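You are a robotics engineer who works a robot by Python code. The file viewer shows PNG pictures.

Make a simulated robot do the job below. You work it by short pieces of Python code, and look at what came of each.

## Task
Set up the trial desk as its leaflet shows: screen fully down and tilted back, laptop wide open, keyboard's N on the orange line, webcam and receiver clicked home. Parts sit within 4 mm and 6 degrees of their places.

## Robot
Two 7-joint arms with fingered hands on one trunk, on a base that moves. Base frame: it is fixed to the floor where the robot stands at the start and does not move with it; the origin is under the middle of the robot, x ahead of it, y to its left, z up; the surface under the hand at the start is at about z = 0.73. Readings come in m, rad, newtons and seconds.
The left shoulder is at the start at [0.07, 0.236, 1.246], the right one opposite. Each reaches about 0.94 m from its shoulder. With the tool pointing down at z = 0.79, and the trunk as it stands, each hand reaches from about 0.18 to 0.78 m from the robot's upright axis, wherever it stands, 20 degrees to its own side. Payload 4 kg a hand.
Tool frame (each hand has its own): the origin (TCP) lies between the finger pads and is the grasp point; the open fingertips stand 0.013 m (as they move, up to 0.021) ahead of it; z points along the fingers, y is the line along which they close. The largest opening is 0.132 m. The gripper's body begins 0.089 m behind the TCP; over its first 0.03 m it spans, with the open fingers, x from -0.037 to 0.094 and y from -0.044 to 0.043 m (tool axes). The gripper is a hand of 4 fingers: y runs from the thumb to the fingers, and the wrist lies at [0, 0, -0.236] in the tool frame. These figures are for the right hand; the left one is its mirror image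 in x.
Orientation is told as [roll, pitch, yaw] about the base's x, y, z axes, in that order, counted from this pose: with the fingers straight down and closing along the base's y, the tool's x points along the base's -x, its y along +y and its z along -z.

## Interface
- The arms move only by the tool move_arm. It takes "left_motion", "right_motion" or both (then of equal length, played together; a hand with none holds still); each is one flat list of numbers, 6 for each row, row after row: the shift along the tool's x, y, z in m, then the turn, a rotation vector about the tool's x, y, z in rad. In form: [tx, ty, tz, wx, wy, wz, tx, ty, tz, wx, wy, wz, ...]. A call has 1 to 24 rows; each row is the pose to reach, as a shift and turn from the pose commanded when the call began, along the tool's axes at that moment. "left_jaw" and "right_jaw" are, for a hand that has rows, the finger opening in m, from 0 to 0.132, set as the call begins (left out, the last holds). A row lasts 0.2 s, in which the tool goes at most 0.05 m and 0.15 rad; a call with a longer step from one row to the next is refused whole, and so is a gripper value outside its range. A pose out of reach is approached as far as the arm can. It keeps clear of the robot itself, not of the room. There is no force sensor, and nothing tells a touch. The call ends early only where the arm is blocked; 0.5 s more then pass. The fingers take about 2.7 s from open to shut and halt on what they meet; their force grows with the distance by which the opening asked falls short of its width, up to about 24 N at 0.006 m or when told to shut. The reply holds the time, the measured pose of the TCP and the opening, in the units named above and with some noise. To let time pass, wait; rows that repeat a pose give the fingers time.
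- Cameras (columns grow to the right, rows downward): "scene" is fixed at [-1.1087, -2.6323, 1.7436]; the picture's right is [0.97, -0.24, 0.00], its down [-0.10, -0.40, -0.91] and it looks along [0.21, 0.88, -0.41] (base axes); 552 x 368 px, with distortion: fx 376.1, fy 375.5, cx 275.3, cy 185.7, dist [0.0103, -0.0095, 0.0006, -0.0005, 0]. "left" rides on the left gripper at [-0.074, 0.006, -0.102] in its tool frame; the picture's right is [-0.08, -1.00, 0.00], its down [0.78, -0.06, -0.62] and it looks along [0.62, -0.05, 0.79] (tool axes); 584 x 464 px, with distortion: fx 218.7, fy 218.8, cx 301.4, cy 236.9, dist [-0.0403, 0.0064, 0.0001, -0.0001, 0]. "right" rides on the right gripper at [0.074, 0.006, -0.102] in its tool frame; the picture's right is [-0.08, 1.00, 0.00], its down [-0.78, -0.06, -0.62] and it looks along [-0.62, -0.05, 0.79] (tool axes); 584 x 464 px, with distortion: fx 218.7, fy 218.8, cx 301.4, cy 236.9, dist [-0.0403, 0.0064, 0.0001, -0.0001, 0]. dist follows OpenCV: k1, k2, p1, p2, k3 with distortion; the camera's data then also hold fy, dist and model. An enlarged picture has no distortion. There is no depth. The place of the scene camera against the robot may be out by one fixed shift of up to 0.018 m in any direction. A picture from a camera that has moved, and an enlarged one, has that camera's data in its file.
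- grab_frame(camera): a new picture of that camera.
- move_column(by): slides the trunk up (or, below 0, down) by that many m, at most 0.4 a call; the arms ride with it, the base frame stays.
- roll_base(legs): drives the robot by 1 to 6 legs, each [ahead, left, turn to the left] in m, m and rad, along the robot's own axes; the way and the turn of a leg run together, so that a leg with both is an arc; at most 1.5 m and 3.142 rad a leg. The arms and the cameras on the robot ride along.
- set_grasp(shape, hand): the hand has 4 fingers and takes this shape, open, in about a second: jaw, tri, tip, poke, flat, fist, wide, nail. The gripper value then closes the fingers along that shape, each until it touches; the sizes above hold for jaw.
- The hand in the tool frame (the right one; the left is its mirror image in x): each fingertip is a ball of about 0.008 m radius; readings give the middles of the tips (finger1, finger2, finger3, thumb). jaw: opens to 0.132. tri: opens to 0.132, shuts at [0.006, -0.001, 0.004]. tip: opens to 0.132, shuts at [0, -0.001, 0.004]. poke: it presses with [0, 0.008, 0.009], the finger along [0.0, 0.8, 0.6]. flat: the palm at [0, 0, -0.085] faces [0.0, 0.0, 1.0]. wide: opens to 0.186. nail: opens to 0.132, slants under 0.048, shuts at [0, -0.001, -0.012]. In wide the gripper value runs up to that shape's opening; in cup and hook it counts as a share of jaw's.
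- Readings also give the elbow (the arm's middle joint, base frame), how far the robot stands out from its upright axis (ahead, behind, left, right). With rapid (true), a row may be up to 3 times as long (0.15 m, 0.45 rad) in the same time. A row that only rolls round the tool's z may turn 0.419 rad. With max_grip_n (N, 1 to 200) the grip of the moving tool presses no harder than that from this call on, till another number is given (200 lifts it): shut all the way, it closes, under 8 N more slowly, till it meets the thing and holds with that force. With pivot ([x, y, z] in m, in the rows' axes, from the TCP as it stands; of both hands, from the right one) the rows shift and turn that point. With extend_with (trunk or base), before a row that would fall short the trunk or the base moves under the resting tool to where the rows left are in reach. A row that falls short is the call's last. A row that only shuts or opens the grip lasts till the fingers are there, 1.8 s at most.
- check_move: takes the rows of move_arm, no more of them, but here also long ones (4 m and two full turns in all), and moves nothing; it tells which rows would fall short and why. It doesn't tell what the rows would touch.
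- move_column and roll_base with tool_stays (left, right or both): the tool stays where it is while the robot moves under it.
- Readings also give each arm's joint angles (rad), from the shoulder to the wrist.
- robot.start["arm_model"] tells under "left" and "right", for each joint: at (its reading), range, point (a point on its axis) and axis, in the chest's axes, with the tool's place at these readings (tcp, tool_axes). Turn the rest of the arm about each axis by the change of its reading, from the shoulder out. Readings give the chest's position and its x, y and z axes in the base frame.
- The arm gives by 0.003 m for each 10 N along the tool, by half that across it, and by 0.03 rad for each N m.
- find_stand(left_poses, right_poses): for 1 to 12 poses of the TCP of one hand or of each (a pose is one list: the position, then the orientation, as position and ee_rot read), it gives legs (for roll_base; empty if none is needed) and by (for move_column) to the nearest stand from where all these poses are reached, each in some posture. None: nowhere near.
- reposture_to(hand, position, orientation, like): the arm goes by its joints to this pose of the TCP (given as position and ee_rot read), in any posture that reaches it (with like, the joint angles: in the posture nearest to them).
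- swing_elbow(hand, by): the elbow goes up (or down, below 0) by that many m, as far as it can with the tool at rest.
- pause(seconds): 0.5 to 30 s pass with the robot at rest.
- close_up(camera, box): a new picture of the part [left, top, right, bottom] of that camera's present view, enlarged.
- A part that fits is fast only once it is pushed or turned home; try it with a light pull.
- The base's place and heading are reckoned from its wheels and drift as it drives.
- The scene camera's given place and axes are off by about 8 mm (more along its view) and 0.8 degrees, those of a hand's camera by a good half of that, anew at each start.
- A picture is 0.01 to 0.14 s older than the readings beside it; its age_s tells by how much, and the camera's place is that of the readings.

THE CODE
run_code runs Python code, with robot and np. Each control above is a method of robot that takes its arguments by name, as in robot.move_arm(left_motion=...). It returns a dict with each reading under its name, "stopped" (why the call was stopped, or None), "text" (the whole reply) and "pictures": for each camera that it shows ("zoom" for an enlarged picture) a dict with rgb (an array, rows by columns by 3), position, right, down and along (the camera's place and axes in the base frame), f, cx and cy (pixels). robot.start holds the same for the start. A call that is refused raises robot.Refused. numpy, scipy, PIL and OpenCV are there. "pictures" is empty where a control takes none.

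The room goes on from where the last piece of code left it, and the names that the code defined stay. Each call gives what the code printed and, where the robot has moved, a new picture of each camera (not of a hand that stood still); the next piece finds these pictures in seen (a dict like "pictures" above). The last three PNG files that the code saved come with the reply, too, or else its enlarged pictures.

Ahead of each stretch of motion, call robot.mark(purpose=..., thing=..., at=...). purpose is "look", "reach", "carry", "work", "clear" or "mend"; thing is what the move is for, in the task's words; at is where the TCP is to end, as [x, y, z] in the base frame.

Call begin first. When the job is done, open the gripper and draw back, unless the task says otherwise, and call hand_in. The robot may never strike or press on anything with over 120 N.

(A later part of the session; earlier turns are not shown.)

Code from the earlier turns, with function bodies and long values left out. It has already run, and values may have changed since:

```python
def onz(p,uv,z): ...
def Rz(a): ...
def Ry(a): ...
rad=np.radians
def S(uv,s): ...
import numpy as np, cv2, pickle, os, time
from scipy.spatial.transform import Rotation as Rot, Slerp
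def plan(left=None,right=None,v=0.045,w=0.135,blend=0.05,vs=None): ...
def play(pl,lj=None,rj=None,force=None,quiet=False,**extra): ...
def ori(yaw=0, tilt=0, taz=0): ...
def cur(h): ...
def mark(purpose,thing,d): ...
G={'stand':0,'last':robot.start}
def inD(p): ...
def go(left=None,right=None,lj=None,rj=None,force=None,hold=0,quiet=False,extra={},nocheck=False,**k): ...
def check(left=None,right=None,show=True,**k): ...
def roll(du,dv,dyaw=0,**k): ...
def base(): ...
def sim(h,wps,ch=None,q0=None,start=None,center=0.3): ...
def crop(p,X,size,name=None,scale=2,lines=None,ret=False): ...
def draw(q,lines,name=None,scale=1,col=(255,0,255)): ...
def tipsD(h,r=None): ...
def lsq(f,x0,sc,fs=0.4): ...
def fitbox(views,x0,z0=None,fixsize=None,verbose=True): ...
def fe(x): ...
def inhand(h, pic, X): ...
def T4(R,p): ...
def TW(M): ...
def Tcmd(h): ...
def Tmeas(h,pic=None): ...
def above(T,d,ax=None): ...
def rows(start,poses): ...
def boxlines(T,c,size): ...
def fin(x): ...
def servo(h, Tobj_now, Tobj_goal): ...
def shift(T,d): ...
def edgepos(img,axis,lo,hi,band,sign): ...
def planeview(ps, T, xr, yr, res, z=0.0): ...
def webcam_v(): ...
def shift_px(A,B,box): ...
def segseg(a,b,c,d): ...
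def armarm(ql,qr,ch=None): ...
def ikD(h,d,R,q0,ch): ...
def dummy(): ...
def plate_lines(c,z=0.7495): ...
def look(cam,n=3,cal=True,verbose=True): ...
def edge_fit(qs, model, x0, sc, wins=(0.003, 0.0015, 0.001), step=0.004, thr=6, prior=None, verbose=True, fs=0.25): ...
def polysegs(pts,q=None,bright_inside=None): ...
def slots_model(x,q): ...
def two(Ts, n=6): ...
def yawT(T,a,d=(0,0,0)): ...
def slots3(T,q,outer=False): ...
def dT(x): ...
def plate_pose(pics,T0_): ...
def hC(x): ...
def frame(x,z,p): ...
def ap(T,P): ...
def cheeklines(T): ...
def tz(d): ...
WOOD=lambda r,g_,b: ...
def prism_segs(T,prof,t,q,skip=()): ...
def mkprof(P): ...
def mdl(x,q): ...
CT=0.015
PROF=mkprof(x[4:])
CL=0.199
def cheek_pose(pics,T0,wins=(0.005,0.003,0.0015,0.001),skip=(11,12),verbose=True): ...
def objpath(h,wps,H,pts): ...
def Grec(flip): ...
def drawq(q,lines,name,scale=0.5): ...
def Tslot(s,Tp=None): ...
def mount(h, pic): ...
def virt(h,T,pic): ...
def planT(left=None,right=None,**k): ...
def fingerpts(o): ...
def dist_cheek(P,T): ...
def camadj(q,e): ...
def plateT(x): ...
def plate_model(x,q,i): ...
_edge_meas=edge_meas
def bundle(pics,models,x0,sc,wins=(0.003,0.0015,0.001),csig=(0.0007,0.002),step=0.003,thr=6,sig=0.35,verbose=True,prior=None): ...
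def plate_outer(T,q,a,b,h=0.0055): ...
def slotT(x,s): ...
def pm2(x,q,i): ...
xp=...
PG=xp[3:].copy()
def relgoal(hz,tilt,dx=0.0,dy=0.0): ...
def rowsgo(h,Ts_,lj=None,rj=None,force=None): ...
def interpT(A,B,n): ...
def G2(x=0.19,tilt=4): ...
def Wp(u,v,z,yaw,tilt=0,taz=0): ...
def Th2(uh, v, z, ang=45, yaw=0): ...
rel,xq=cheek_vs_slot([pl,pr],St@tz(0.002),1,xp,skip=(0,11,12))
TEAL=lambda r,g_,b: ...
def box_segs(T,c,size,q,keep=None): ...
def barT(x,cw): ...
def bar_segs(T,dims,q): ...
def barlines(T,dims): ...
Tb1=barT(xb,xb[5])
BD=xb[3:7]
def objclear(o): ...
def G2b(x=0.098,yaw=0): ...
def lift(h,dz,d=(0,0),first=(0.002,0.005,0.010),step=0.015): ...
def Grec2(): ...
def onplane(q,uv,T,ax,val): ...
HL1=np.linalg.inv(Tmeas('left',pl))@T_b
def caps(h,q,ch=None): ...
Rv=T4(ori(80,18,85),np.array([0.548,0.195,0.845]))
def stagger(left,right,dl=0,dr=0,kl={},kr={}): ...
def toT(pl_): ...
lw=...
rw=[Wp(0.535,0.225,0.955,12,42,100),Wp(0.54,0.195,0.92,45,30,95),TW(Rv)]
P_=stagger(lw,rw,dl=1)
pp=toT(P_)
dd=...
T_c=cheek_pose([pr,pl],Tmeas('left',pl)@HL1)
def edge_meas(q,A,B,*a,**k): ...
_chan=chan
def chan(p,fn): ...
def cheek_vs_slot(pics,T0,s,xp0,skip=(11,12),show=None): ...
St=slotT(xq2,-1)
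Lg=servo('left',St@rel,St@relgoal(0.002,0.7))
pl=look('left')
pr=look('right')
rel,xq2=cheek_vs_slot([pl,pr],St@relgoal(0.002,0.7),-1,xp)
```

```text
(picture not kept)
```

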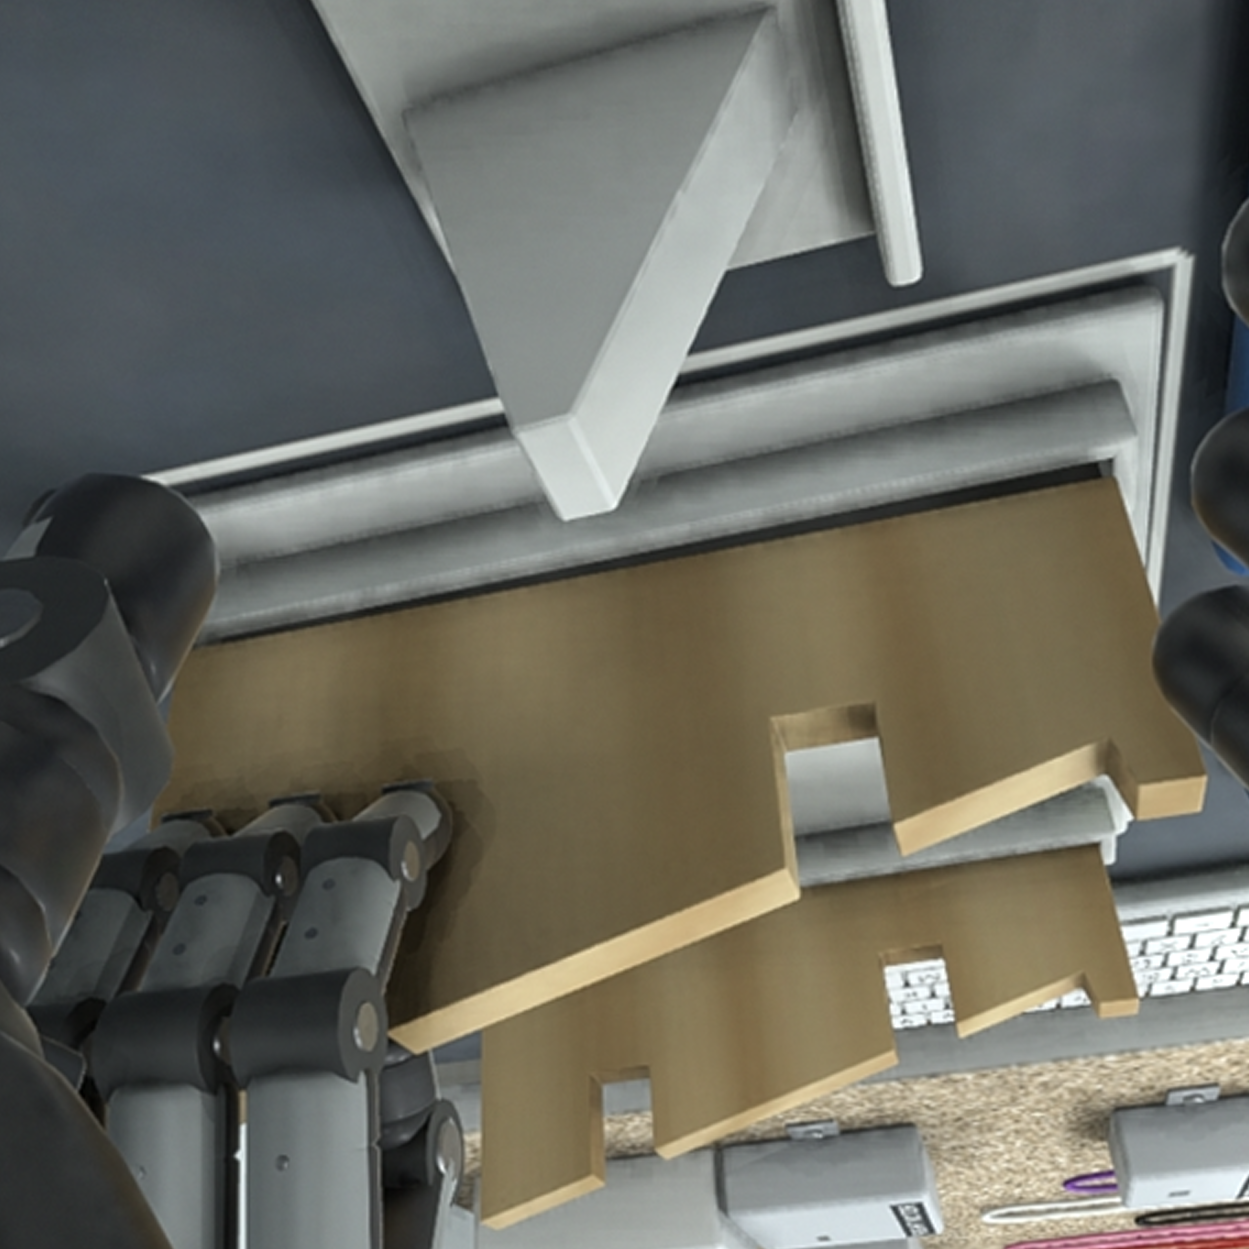

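```python
St=slotT(xq2,-1)
Lg=servo('left',St@rel,St@relgoal(0.0012,0.7,0,-0.0001))
rowsgo('left',[Lg,Lg])
pl=look('left'); pr=look('right')
rel,xq2=cheek_vs_slot([pl,pr],St@relgoal(0.0012,0.7),-1,xp)
```

```text
left t=297.2 desk=[0.6485 0.3232 0.8133] err_mm=[ 1.3 -0.6 -0. ] err_mrad=[ 3. -2.  1.] grip=0.0103 j=[ 1.72  0.58 -2.1   1.51 -1.14  0.18  0.93] elbow=[0.45 0.49 1.24]
pic 79 left n 6 ['standv0'] e [ 0.4 -0.1 -0.6  0.   0.6 -0.1] stand [203.8   1.3   3. ] z 0.7310
pic 80 right n 17 ['numu0', 'numv0', 'numv1', 'standv0'] e [-0.1  1.3 -1.2  0.2 -0.5 -0.1] stand [203.9   1.3   3. ] z 0.7310
 x [0.58328, 0.4172, 0.00904, 0.00046, -0.00052, 0.00018, 0.00215, -0.00122, 0.00075]
 sd [0.00065, 0.0006, 0.0015, 0.00013, 0.00015, 0.00018, 0.00198, 0.00154, 0.00107]
 cams [[-1.4, -0.7, 2.5, 5.3, -1.3, 0.9], [0.9, 0.1, 0.9, -1.6, -0.1, -0.2]] n 428 med 0.18
 low corner [ 0.37  0.18 22.31] high corner [ 0.36  0.1  20.12] deg [ 0.12  0.63 -0.02]
at 297 s; pictures: scene, z.png
```

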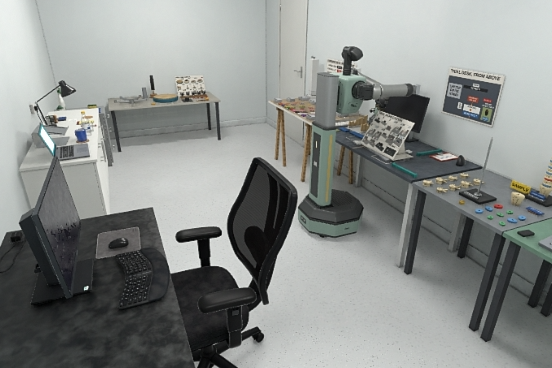

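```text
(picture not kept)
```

```python
St=slotT(xq2,-1); Tn=St@rel
w2=servo('left',Tn,St@relgoal(-0.006,0.5,0.0,0.0))
rowsgo('left',interpT(Tcmd('left'),w2,4))
pl=look('left'); pr=look('right')
rel,xq2=cheek_vs_slot([pl,pr],St@relgoal(-0.005,0.5),-1,xp,skip=(0,11,12))
crop(pr,ap(St,(0.1,0.0,0.03)),0.26,'c.png',scale=2.2)
```

```text
left t=298.3 desk=[0.6478 0.3258 0.8055] err_mm=[ 0.5  1.8 -0.1] err_mrad=[5. 1. 2.] grip=0.0103 j=[ 1.7   0.58 -2.1   1.5  -1.13  0.18  0.92] elbow=[0.45 0.49 1.24]
pic 81 left n 5 ['standv0'] e [ 0.3 -0.1 -0.6  0.   0.4 -0.1] stand [203.9   1.3   3. ] z 0.7310
pic 82 right n 17 ['numu0', 'numv0', 'numv1', 'standv0'] e [-0.1  1.2 -1.1  0.2 -0.5 -0.1] stand [204.    1.3   2.9] z 0.7310
 x [0.58314, 0.41698, 0.00965, -0.00061, -0.00062, -0.0015, -0.01366, 0.00262, 0.00202]
 sd [0.00066, 0.00061, 0.00151, 0.00013, 0.00015, 0.00016, 0.00222, 0.00232, 0.00112]
 cams [[-0.8, -0.5, 1.5, 1.9, -1.6, 1.4], [0.5, 0.1, 0.4, -0.7, 0.2, -1.3]] n 317 med 0.21
 low corner [-0.22  0.07 13.74] high corner [-0.23  0.28 11.48] deg [-0.78  0.65  0.06]
at 298 s; pictures: scene, left, z.png, c.png
```

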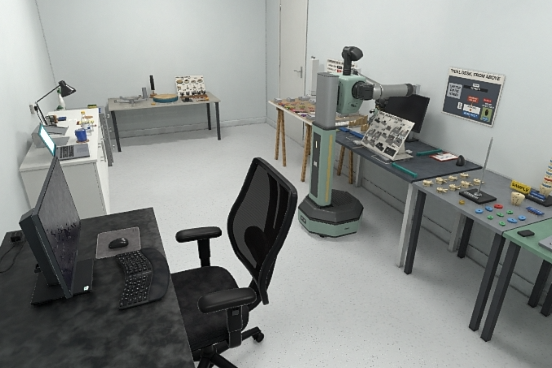

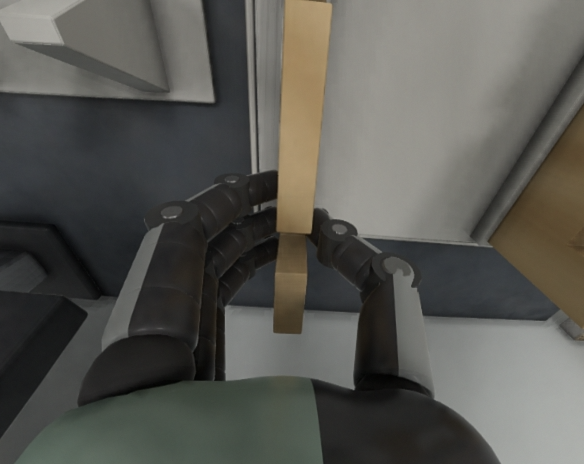

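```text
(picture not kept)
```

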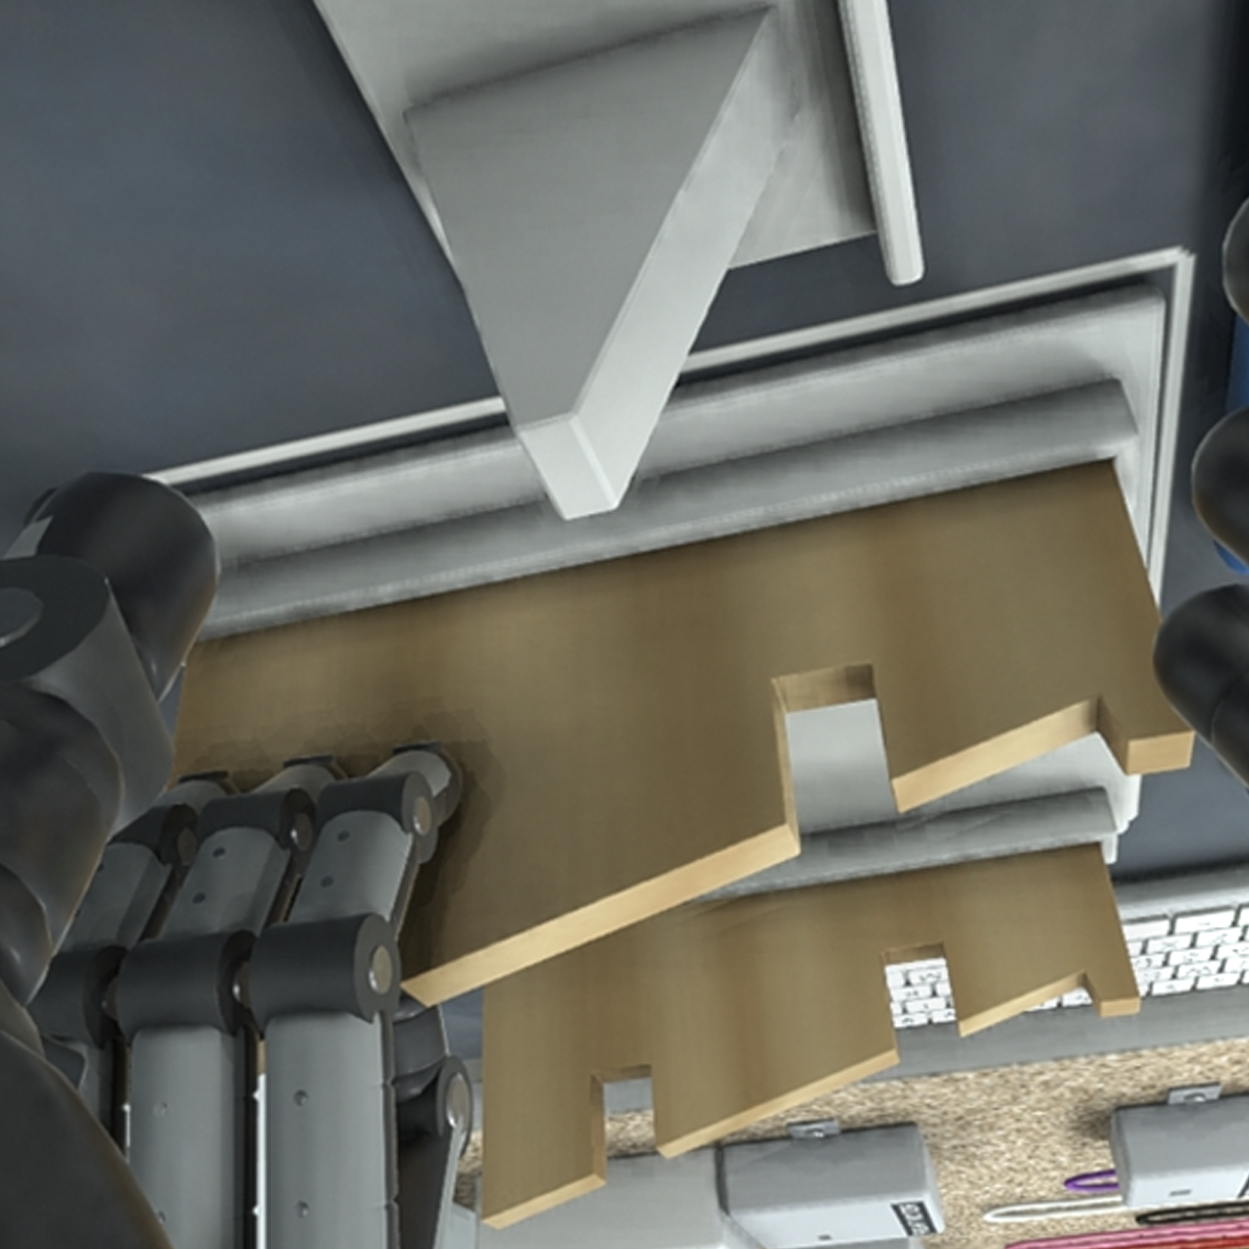

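```python
St=slotT(xq2,-1); Tn=St@rel
w=servo('left',Tn,St@T4(Ry(rad(-0.2)),np.array([0.0,0,-0.0015])))
mark('work','wooden cheek 2',w[:3,3])
rowsgo('left',interpT(Tcmd('left'),w,5)+[w])
pl=look('left'); pr=look('right')
rel,xq2=cheek_vs_slot([pl,pr],St@tz(0.002),-1,xp,skip=(0,11,12))
```

```text
left t=299.8 desk=[0.6471 0.3233 0.7959] err_mm=[0.7 0.3 3.1] err_mrad=[3. 1. 3.] grip=0.0105 j=[ 1.69  0.58 -2.11  1.5  -1.12  0.14  0.94] elbow=[0.45 0.49 1.23]
pic 83 left n 5 ['standv0'] e [ 0.2 -0.1 -0.3  0.   0.3 -0.1] stand [204.    1.3   2.9] z 0.7310
pic 84 right n 17 ['numu0', 'numv0', 'numv1', 'standv0'] e [-0.1  1.  -1.   0.2 -0.5 -0. ] stand [204.1   1.3   2.9] z 0.7310
 x [0.58328, 0.41724, 0.00963, -0.00041, -0.0002, 0.00066, 0.00946, -0.00309, 0.00042]
 sd [0.00064, 0.0006, 0.00151, 0.00012, 0.00014, 0.00017, 0.00195, 0.00141, 0.00105]
 cams [[-0.9, -0.8, 1.3, 5.1, -1.4, 1.5], [0.5, 0.1, 0.6, -0.3, -1.6, -1.2]] n 295 med 0.19
 low corner [-0.1   0.21  2.66] high corner [-0.1   0.22  3.28] deg [ 0.54 -0.18  0.  ]
at 300 s; pictures: scene, left, z.png
```

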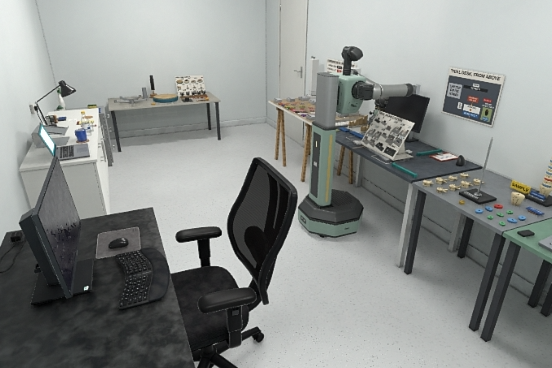

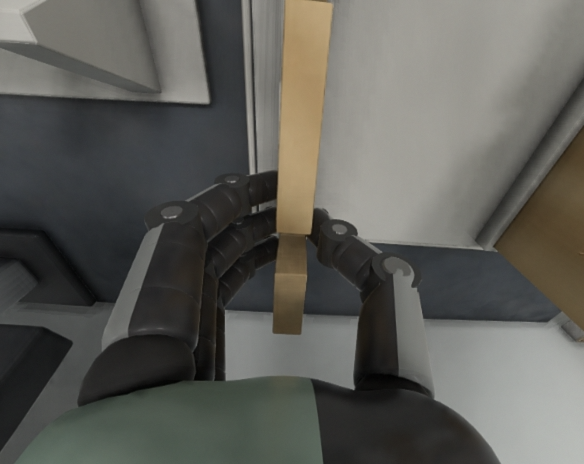

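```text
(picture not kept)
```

```python
xp[:3]=[0.5830,0.4169,0.0097]
Gb=T4(ori(0),np.array([-0.022,0,0.004]))     # grasp in bar frame
gb=Tb1@Gb; print(gb[:3,3])
mark('clear','wooden cheek 2',(0.55,0.31,0.93))
rowsgo('left',[Tcmd('left')]*3,lj=0.04,force=200)
lw=[TW(shift(Tcmd('left'),(0,0,0.085))),Wp(0.555,0.315,0.93,95,12,275)]
rw=[Wp(0.555,0.0,0.87,84,6,85),Wp(0.56,-0.24,0.865,80),Wp(0.62,-0.325,0.845,30),TW(shift(gb,(0,0,0.06))),TW(shift(gb,(0,0,0.035)))]
sim('left',lw); sim('right',rw)
mark('reach','teal bar 1',gb[:3,3])
P_=stagger(lw,rw); check(left=lw); check(right=rw)
play(P_,rj=0.04)
pr=look('right')
f=lambda x,q,i: bar_segs(barT(x,BD[2]),BD,q)
xb,E=bundle([pr],[(f,TEAL)],[Tb1[0,3],Tb1[1,3],-0.008],[0.001,0.001,0.005],wins=(0.004,0.002,0.001),csig=(0.0001,0.0003),step=0.002)
Tb1=barT(xb,BD[2])
draw(pr,barlines(Tb1,BD),'a.png',0.8)
```

```text
[ 0.6467 -0.3307  0.7467]
left t=301.8 desk=[0.6473 0.323  0.7926] err_mm=[ 0.9  0.  -0.2] err_mrad=[2. 3. 3.] grip=0.0392 j=[ 1.68  0.58 -2.11  1.5  -1.11  0.14  0.93] elbow=[0.45 0.49 1.23]
  worst 0.0000 minmargin 0.20 [ 1.89  0.97 -1.91  2.02 -1.23  0.22 -0.42] elbow [0.36 0.59 1.27] j5 [0.53 0.37 1.24]
  clearance {'screen': (0.035, 'hand')}
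  worst 0.0000 minmargin 0.16 [ 1.5   0.89 -1.85  1.28 -1.23  0.05  0.42] elbow [ 0.39 -0.4   1.19] j5 [ 0.65 -0.33  1.1 ]
  clearance {'screen': (0.042, 'box'), 'leaflet': (0.073, 'hand')}
check(15 rows): ['every row is in reach']
check(23 rows): ['every row is in reach']
left t=307.6 desk=[0.5551 0.3151 0.9289] err_mm=[ 0.1  0.1 -1.1] err_mrad=[4. 0. 0.] grip=0.0392 j=[ 2.04  0.94 -2.12  2.05 -1.11  0.25 -0.38] elbow=[0.36 0.59 1.3 ]
right t=307.6 desk=[ 0.6473 -0.3301  0.7835] err_mm=[0.5 0.7 1.8] err_mrad=[-1. -5.  1.] grip=0.0409 j=[ 1.57  0.89 -1.97  1.32 -1.18  0.09  0.46] elbow=[ 0.39 -0.4   1.2 ]
pic 85 right n 0 [] e [0. 0. 0. 0. 0. 0.] stand [204.1   1.3   2.9] z 0.7310
 x [0.6696, -0.3313, -0.01019]
 sd [0.00011, 0.00012, 0.00047]
 cams [[0.0, 0.0, -0.1, -0.0, 0.1, -0.0]] n 193 med 0.39
at 308 s; pictures: scene, right, left, z.png, a.png
```

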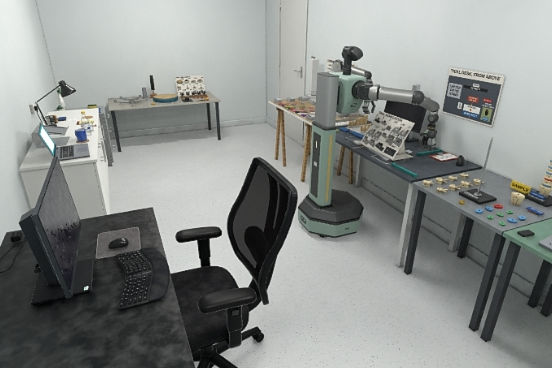

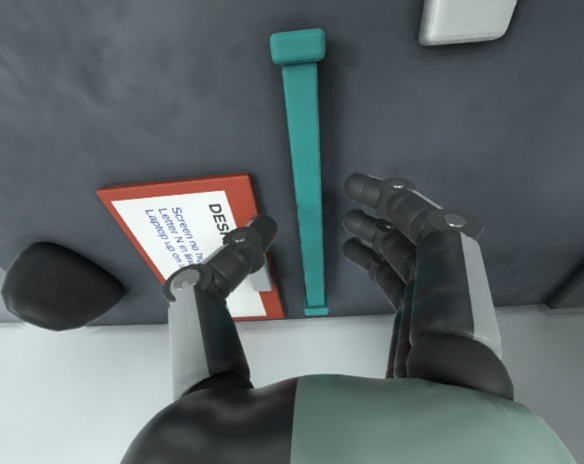

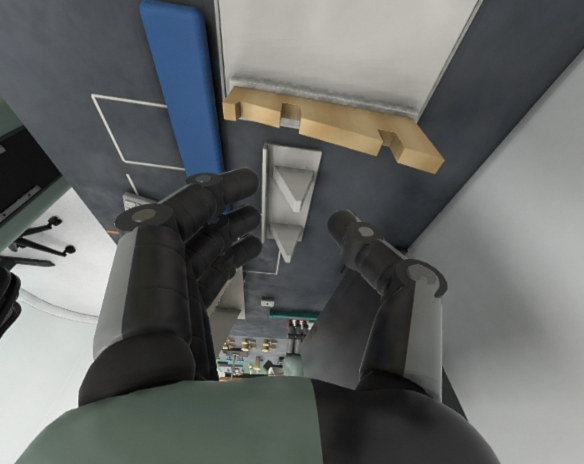

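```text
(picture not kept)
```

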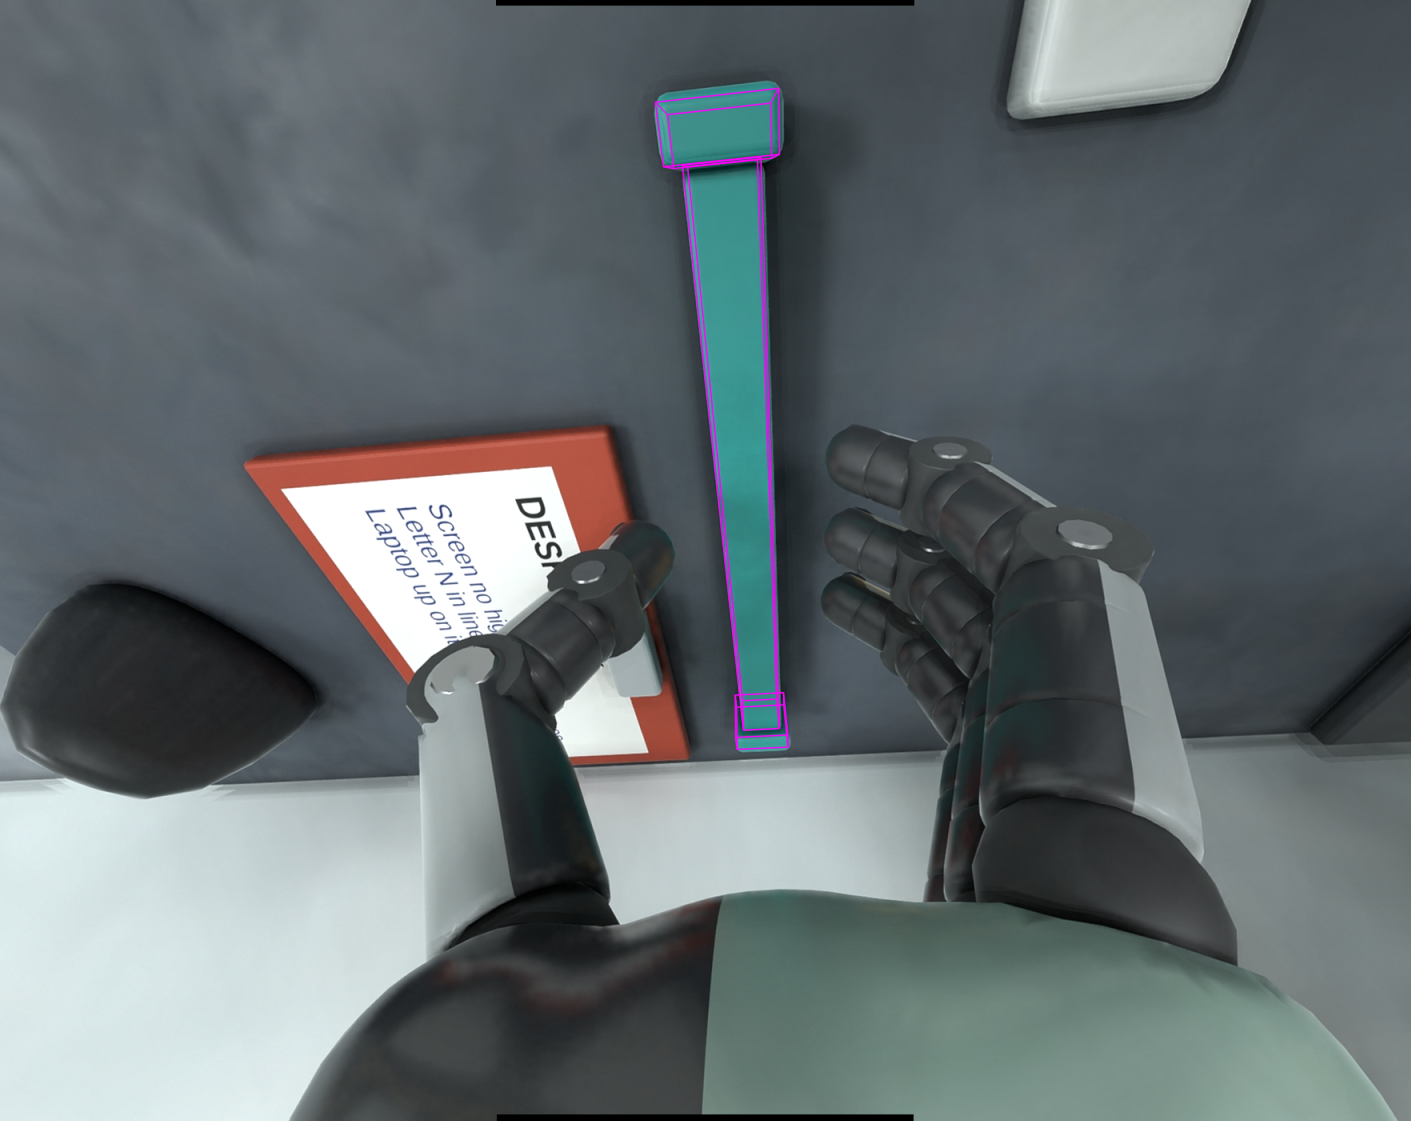

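```python
print(onz(inD(pr),S((610,428),0.8),0.738),onz(inD(pr),S((690,758),0.8),0.738))
Gb=T4(ori(0),np.array([-0.022,0,0.0052])); gb=Tb1@Gb
Tg=servo('right',Tmeas('right',pr),gb)
go(right=[TW(Tg)],rj=0.031,v=0.02)
rowsgo('right',[Tcmd('right')]*3,rj=0.0,force=16)
print(np.round(ap(np.linalg.inv(Tb1),tipsD('right')),4))
assert 0.012<G['last']['right_grip_width']<0.018
HB=np.linalg.inv(Tmeas('right',pr))@Tb1
mark('carry','teal bar 1',(0.555,-0.1,0.9))
T0_=Tcmd('right')
rw=[TW(shift(T0_,(0,0,0.05))),Wp(0.60,-0.335,0.825,40),Wp(0.558,-0.30,0.85,90),Wp(0.555,-0.10,0.895,90)]
ptsB=np.array([(x,0,0) for x in np.linspace(-0.115,0.115,12)])
o=objpath('right',rw,HB,ptsB); print(objclear(o)); sim('right',rw)
```

```text
[ 0.627  -0.3721  0.738 ] [ 0.8172 -0.3732  0.738 ]
right t=308.4 desk=[ 0.6473 -0.3309  0.7486] err_mm=[0.1 0.8 2.4] err_mrad=[-0.  2.  3.] grip=0.0321 j=[ 1.49  0.85 -1.97  1.25 -1.12  0.09  0.44] elbow=[ 0.39 -0.39  1.18]
right t=309.9 desk=[ 0.6473 -0.3311  0.7488] err_mm=[0.2 0.6 2.6] err_mrad=[2. 0. 2.] grip=0.0162 j=[ 1.49  0.85 -1.97  1.25 -1.12  0.09  0.44] elbow=[ 0.4  -0.39  1.19]
[[-0.0445  0.0145  0.0008]
 [-0.022   0.0131  0.0013]
 [ 0.0007  0.0136  0.0005]
 [-0.0216 -0.0156  0.0026]]
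{'screen': 0.039, 'column': 0.192, 'leaflet': 0.167}
  worst 0.0000 minmargin 0.14 [ 1.88  0.66 -2.02  1.98 -1.24  0.13 -0.29] elbow [ 0.43 -0.34  1.29] j5 [ 0.55 -0.1   1.21]
  clearance {'screen': (0.062, 'hand'), 'leaflet': (0.078, 'hand'), 'desk': (0.097, 'hand')}
at 310 s; pictures: scene, right
```

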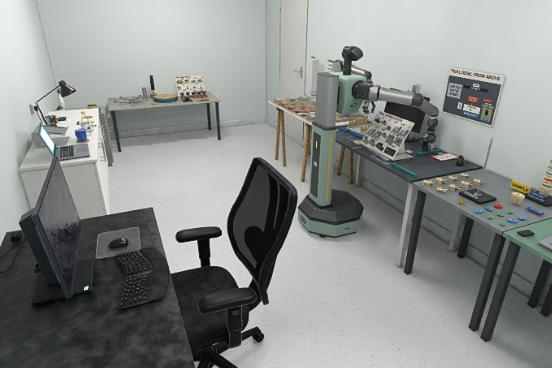

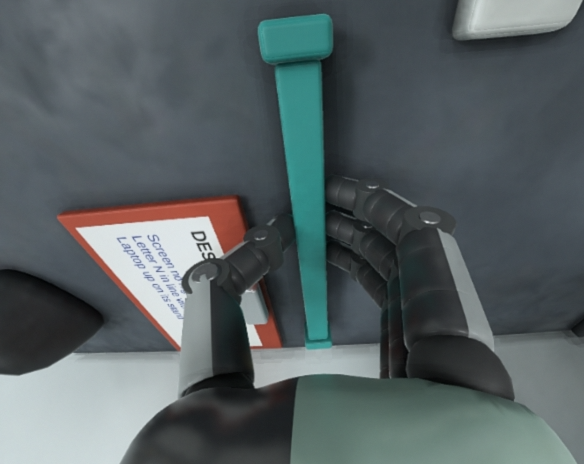

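```python
pl_=plan(right=rw); pl_['right']=[TW(T) for T in lift('right',0.004,first=(0.001,0.004))]+list(pl_['right'])[1:]
check(right=rw); play(pl_)
assert G['last']['right_grip_width']>0.012
b,hd=base(); roll(0.06-b[0],0.44-b[1],-hd)
pr=look('right'); pl=look('left')
print(base(),cur('right')[0],cur('left')[0])
```

```text
check(20 rows): ['every row is in reach']
right t=314.6 desk=[ 0.5556 -0.0993  0.8949] err_mm=[ 0.4  0.8 -0.1] err_mrad=[-3.  0.  1.] grip=0.0158 j=[ 1.89  0.66 -2.01  1.99 -1.25  0.13 -0.28] elbow=[ 0.43 -0.34  1.29]
left t=321.1 desk=[0.5363 0.6588 0.9288] err_mm=[0. 0. 0.] err_mrad=[0. 0. 0.] grip=0.0392 j=[ 2.04  0.94 -2.12  2.05 -1.11  0.25 -0.38] elbow=[0.34 0.93 1.3 ]
right t=321.1 desk=[0.541  0.2436 0.896 ] err_mm=[0. 0. 0.] err_mrad=[0. 0. 0.] grip=0.0158 j=[ 1.89  0.66 -2.01  1.99 -1.25  0.13 -0.28] elbow=[0.42 0.   1.3 ]
STOPPED: stopped in leg 1: the robot was blocked (the scanner: something stands in the base's way); the commanded pose is now the measured one | t: 321.1
left_position: [0.393, 0.7567, 0.9288]
left_ee_rot: [0.0, 0.208, 1.871]
left_grip_width: 0.0392
left_shape: jaw
left_fingertips: [[-0.0228, 0.0283, 0.0056], [-0.0002, 0.0281, 0.0051], [0.0232, 0.028, 0.0052], [0.0002, -0.0302, 0.0046]]
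left_joint angles: [2.042, 0.939, -2.115, 2.051, -1.112, 0.248, -0.382]
left_elbow: [0.1425, 0.9805, 1.3027]
right_position: [0.4817, 0.3511, 0.896]
right_
base [0.0591 0.4213 0.    ] 0.39756102275290917
pic 86 right n 21 ['holdv1', 'kb', 'numu0', 'numv0', 'numv1', 'standv0'] e [-0.4 -0.7 -0.  -0.  -0.  -0.3] stand [209.9   2.5   5.1] z 0.7310
pic 87 left n 14 ['holdu0', 'standu1', 'standv1'] e [ 0.3 -0.7  1.1  0.2 -0.5 -0.4] stand [209.1   1.8   6. ] z 0.7310
(array([0.0601, 0.4181]), np.float64(0.1060644556637128)) [0.5411 0.238  0.896 ] [0.5386 0.6531 0.9288]
at 321 s; pictures: scene, right, left, z.png
```

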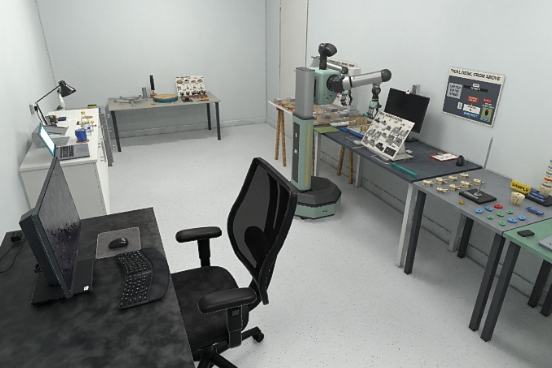

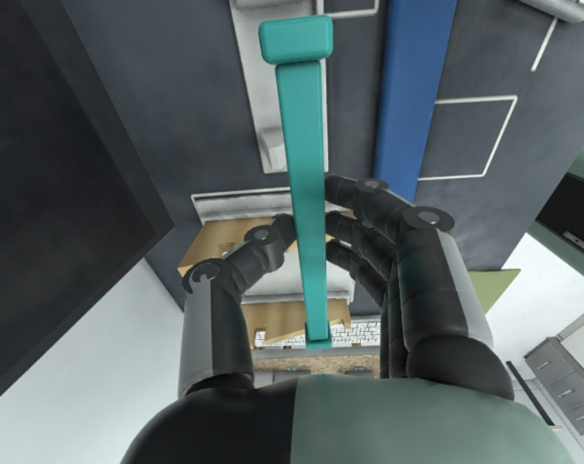

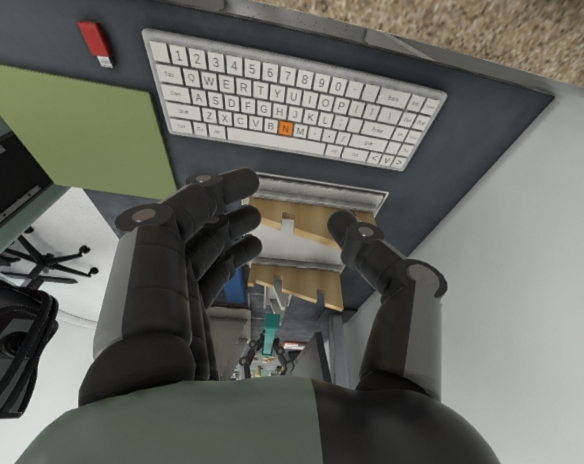

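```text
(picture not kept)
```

```python
def bar_pose(pics,T0,wins=(0.003,0.0015,0.001)):
    f=lambda x,q,i: bar_segs(T0@dT(x),BD,q)
    x,E=bundle(pics,[(f,TEAL)],np.zeros(6),[0.001]*3+[0.005]*3,wins=wins,csig=(0.0001,0.0003),step=0.002,verbose=False,prior=lambda x:x/np.array([0.003]*3+[0.03]*3))
    return T0@dT(x)
Tb=bar_pose([pr],Tmeas('right',pr)@HB); HB=np.linalg.inv(Tmeas('right',pr))@Tb; print(np.round(HB,4))
def notchT(x,k):   # bar frame seated in notch k (1 front, 2 rear); bar x along +v
    xc,fl={1:(0.06165,0.0399),2:(0.15445,0.065)}[k]
    return plateT(x)@T4(Rz(np.pi),np.array([0,xc-CL/2,0.0085+fl+0.009]))
N2=notchT(xp,2); print(np.round(N2,4))
Rg=servo('right',Tb,shift(N2,(0,0,0.036)))
rw=[TW(shift(Rg,(-0.03,-0.02,0.04))),TW(Rg)]
o=objpath('right',rw,HB,ptsB); print(objclear(o)); a=sim('right',rw); print(armarm(np.array(G['last']['left_joint angles']),a))
mark('carry','teal bar 1',Rg[:3,3])
go(right=rw,v=0.035)
pr=look('right'); pl=look('left')
def bar_vs_notch(pics,T0,k,xp0,show=None):
    rel0=np.linalg.inv(notchT(xp0,k))@T0
    mc=lambda x,q,i: prism_segs(slotT(x,1)@tz(0.0025),PROF,CT,q,skip=(0,11,12))+prism_segs(slotT(x,-1)@tz(0.0025),PROF,CT,q,skip=(0,11,12))
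    mb=lambda x,q,i: bar_segs(notchT(x,k)@rel0@dT(x[3:9]),BD,q)
    x,E=bundle(pics,[(mc,'woodnoteal'),(mb,TEAL)],np.r_[xp0[:3],np.zeros(6)],[0.001,0.001,0.005]+[0.001]*3+[0.005]*3,wins=(0.003,0.0015,0.0009),csig=(0.001,0.003),step=0.002,prior=lambda x:np.r_[(x[:3]-xp0[:3])/np.array([0.001,0.001,0.003]),x[3:9]/np.array([0.003]*3+[0.02]*3)])
    rel=rel0@dT(x[3:9]); print(' (along v, -u, up) mm: right end',np.round((ap(rel,(-0.095,0,0))+[0.095,0,0])*1000,2),'left end',np.round((ap(rel,(0.095,0,0))-[0.095,0,0])*1000,2),'deg',np.round(np.degrees(Rot.from_matrix(rel[:3,:3]).as_rotvec()),2))
    if show:
        for i,(p,nm) in enumerate(zip(pics,show)):
            q=camadj(inD(p),E[i]); drawq(q,[np.array([a,b]) for a,b,_ in mb(x,q,i)+mc(x,q,i)],nm,0.8)
    return rel,x[:3]
_chan2=chan
def chan(p,fn):
    if fn=='woodnoteal':
        q=_chan(p,WOOD); a=cv2.GaussianBlur(p['rgb'],(0,0),1).astype(int)
        q['bad']=cv2.dilate(((a[...,1]-a[...,0])>30).astype(np.uint8),np.ones((9,9),np.uint8))>0; return q
    return _chan2(p,fn)
rel,xq=bar_vs_notch([pr,pl],Tmeas('right',pr)@HB,2,xp,show=('a.png','b.png'))
```

```text
[[-1.      0.0023 -0.0063 -0.0226]
 [ 0.0023  1.      0.0065  0.0011]
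 [ 0.0063  0.0065 -1.      0.0029]
 [ 0.      0.      0.      1.    ]]
[[-0.0097 -1.      0.      0.6379]
 [ 1.     -0.0097  0.      0.4174]
 [ 0.      0.      1.      0.813 ]
 [ 0.      0.      0.      1.    ]]
{'screen': 0.05, 'column': 0.23, 'leaflet': 0.194}
  worst 0.0000 minmargin 0.23 [ 1.73  0.12 -2.01  1.32 -1.19  0.26 -0.36] elbow [0.48 0.17 1.26] j5 [0.62 0.4  1.16]
  clearance {'screen': (0.055, 'cam')}
(0.198, 'box', 'box')
right t=323.9 desk=[0.6393 0.3932 0.8507] err_mm=[ 0.1 -1.2 -1.4] err_mrad=[ 3. -4.  1.] grip=0.0162 j=[ 1.73  0.14 -2.01  1.36 -1.19  0.24 -0.34] elbow=[0.48 0.17 1.25]
pic 88 right n 11 ['standu1', 'standv0'] e [-0.2  0.5 -0.2 -0.8 -0.1 -0.2] stand [209.4   2.5   6. ] z 0.7310
pic 89 left n 15 ['holdu0', 'holdu1', 'standu1', 'standv1'] e [ 0.7 -0.2  1.5  0.1 -0.2 -0.7] stand [208.8   2.1   6.3] z 0.7311
 x [0.58239, 0.41701, 0.00787, -0.00034, -0.00161, -0.00025, -6e-05, -0.01021, 0.00103]
 sd [0.00059, 0.00058, 0.00152, 3e-05, 5e-05, 7e-05, 0.00441, 0.00069, 0.00037]
 cams [[0.2, -0.2, -0.2, 3.0, 1.0, 2.5], [0.4, 0.1, -0.1, -0.4, 0.4, 0.4]] n 858 med 0.29
 (along v, -u, up) mm: right end [-2.09 -0.51 33.36] left end [-2.1  -0.05 35.61] deg [-0.23 -0.68  0.14]
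at 324 s; pictures: scene, right, z.png, a.png, b.png
```

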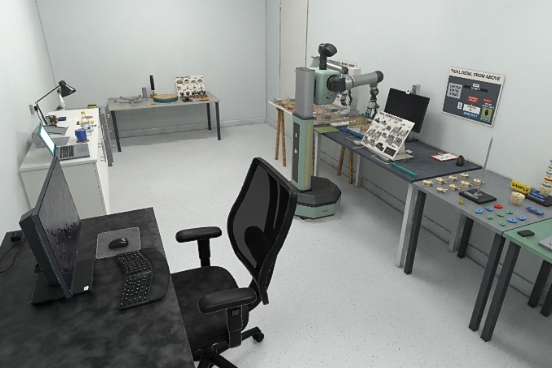

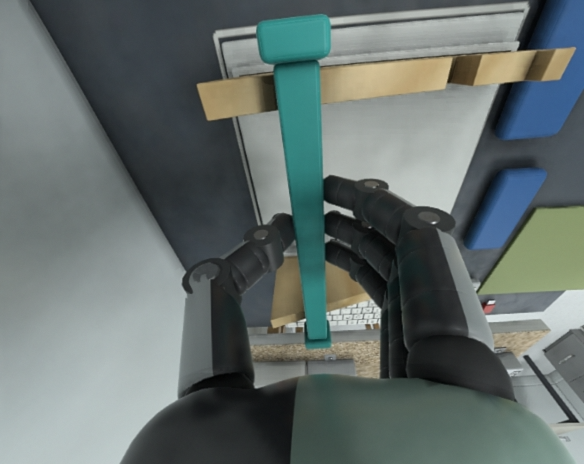

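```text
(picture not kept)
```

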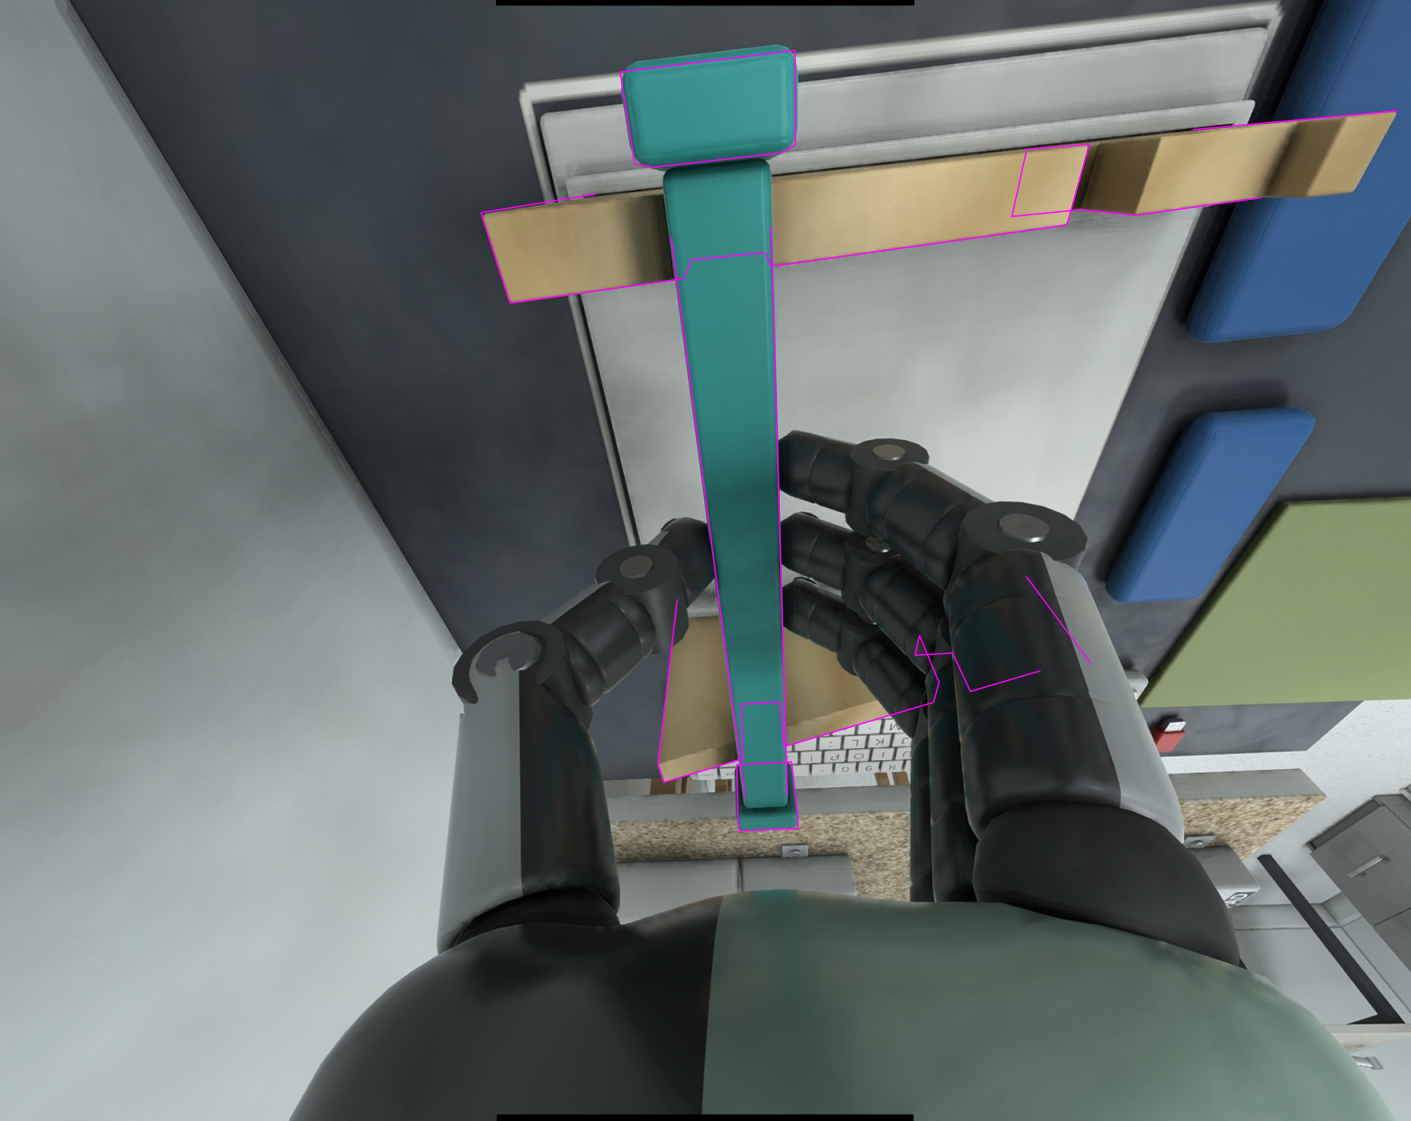

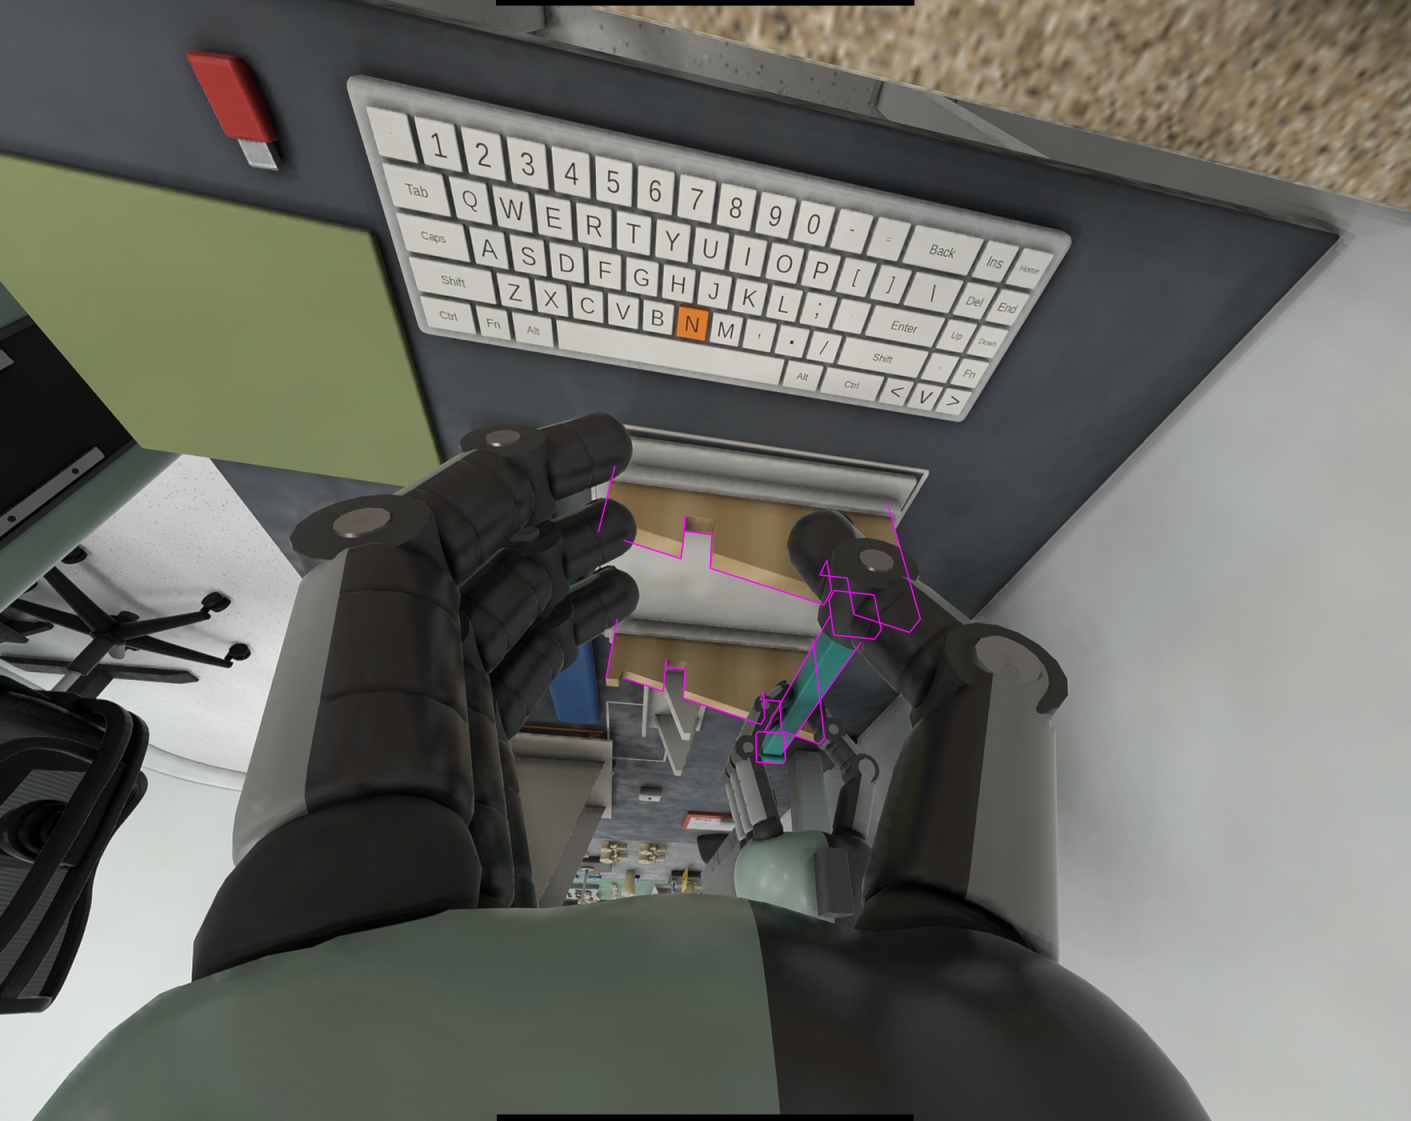

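```python
Nn=notchT(xq,2); Tn=Nn@rel
w1=servo('right',Tn,Nn@T4(np.eye(3),np.array([0,0.0003,0.0325]))); w2=servo('right',Tn,Nn@T4(np.eye(3),np.array([0,0.0001,0.018])))
rowsgo('right',[w1,w1]+interpT(w1,w2,4))
pr=look('right')
rel,xq=bar_vs_notch([pr],Nn@tz(0.018),2,xp)
```

```text
right t=325.5 desk=[0.6374 0.3974 0.8337] err_mm=[-1.2  0.7 -2.1] err_mrad=[ 1. -3.  1.] grip=0.0165 j=[ 1.7   0.1  -2.03  1.31 -1.18  0.24 -0.36] elbow=[0.48 0.18 1.25]
pic 90 right n 9 ['standu1', 'standv0'] e [-0.4  0.3 -1.4 -0.6 -0.6 -0.1] stand [209.5   2.7   6.3] z 0.7311
 x [0.58242, 0.41731, 0.00781, 0.00099, -0.00064, 0.00287, 0.01381, -0.00881, 0.00413]
 sd [0.00072, 0.00071, 0.00209, 3e-05, 5e-05, 0.0003, 0.00406, 0.00238, 0.00035]
 cams [[0.6, -0.4, -0.3, 4.7, 2.5, 1.6]] n 484 med 0.39
 (along v, -u, up) mm: right end [ 1.01 -0.25 20.03] left end [ 1.    0.18 21.71] deg [ 0.79 -0.51  0.13]
at 326 s; pictures: scene, right, z.png
```

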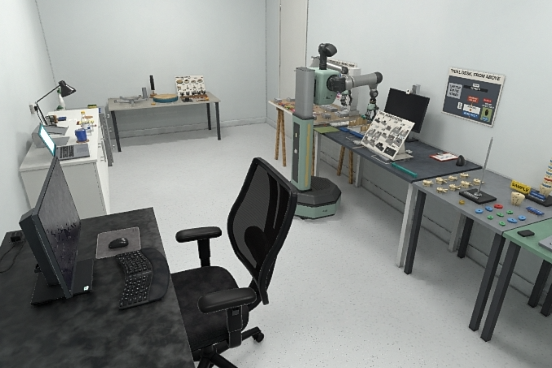

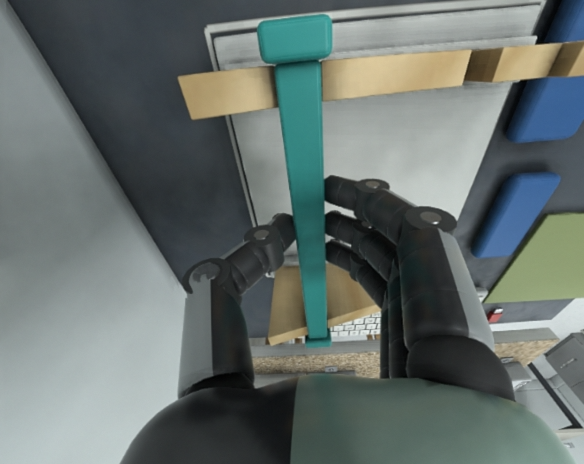

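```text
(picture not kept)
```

```python
w=shift(Tcmd('right'),(0,-0.0007,-0.0215))
mark('work','teal bar 1',w[:3,3])
rowsgo('right',interpT(Tcmd('right'),w,5)+[w])
pr=look('right'); pl=look('left')
rel,xq=bar_vs_notch([pr,pl],Nn,2,xp)
crop(pl,(0.6,0.42,0.81),0.3,'a.png',scale=2.5)
```

```text
right t=326.8 desk=[0.6374 0.3962 0.8166] err_mm=[-1.   0.6  2.3] err_mrad=[ 1. -2.  0.] grip=0.0167 j=[ 1.67  0.1  -2.04  1.29 -1.16  0.22 -0.36] elbow=[0.48 0.18 1.24]
pic 91 right n 9 ['standu1', 'standv0'] e [-0.6  0.5 -0.3 -0.8 -1.2 -0.1] stand [209.7   2.9   6.5] z 0.7311
pic 92 left n 16 ['holdu0', 'holdu1', 'standu1', 'standv1'] e [-0.5 -0.2  0.6  0.  -1.   0. ] stand [209.6   2.8   6.7] z 0.7311
 x [0.58274, 0.41707, 0.00881, 0.00049, -0.0003, 0.00049, -0.01426, -0.00184, -0.00372]
 sd [0.00059, 0.00058, 0.00152, 3e-05, 5e-05, 7e-05, 0.00452, 0.00069, 0.00044]
 cams [[0.3, 0.0, 0.6, -2.3, 2.3, -0.6], [0.0, -0.2, 0.2, 0.4, -0.0, 1.2]] n 860 med 0.29
 (along v, -u, up) mm: right end [0.51 0.83 0.31] left end [ 0.5  -0.22  0.66] deg [-0.82 -0.1  -0.32]
at 327 s; pictures: scene, right, z.png, a.png
```

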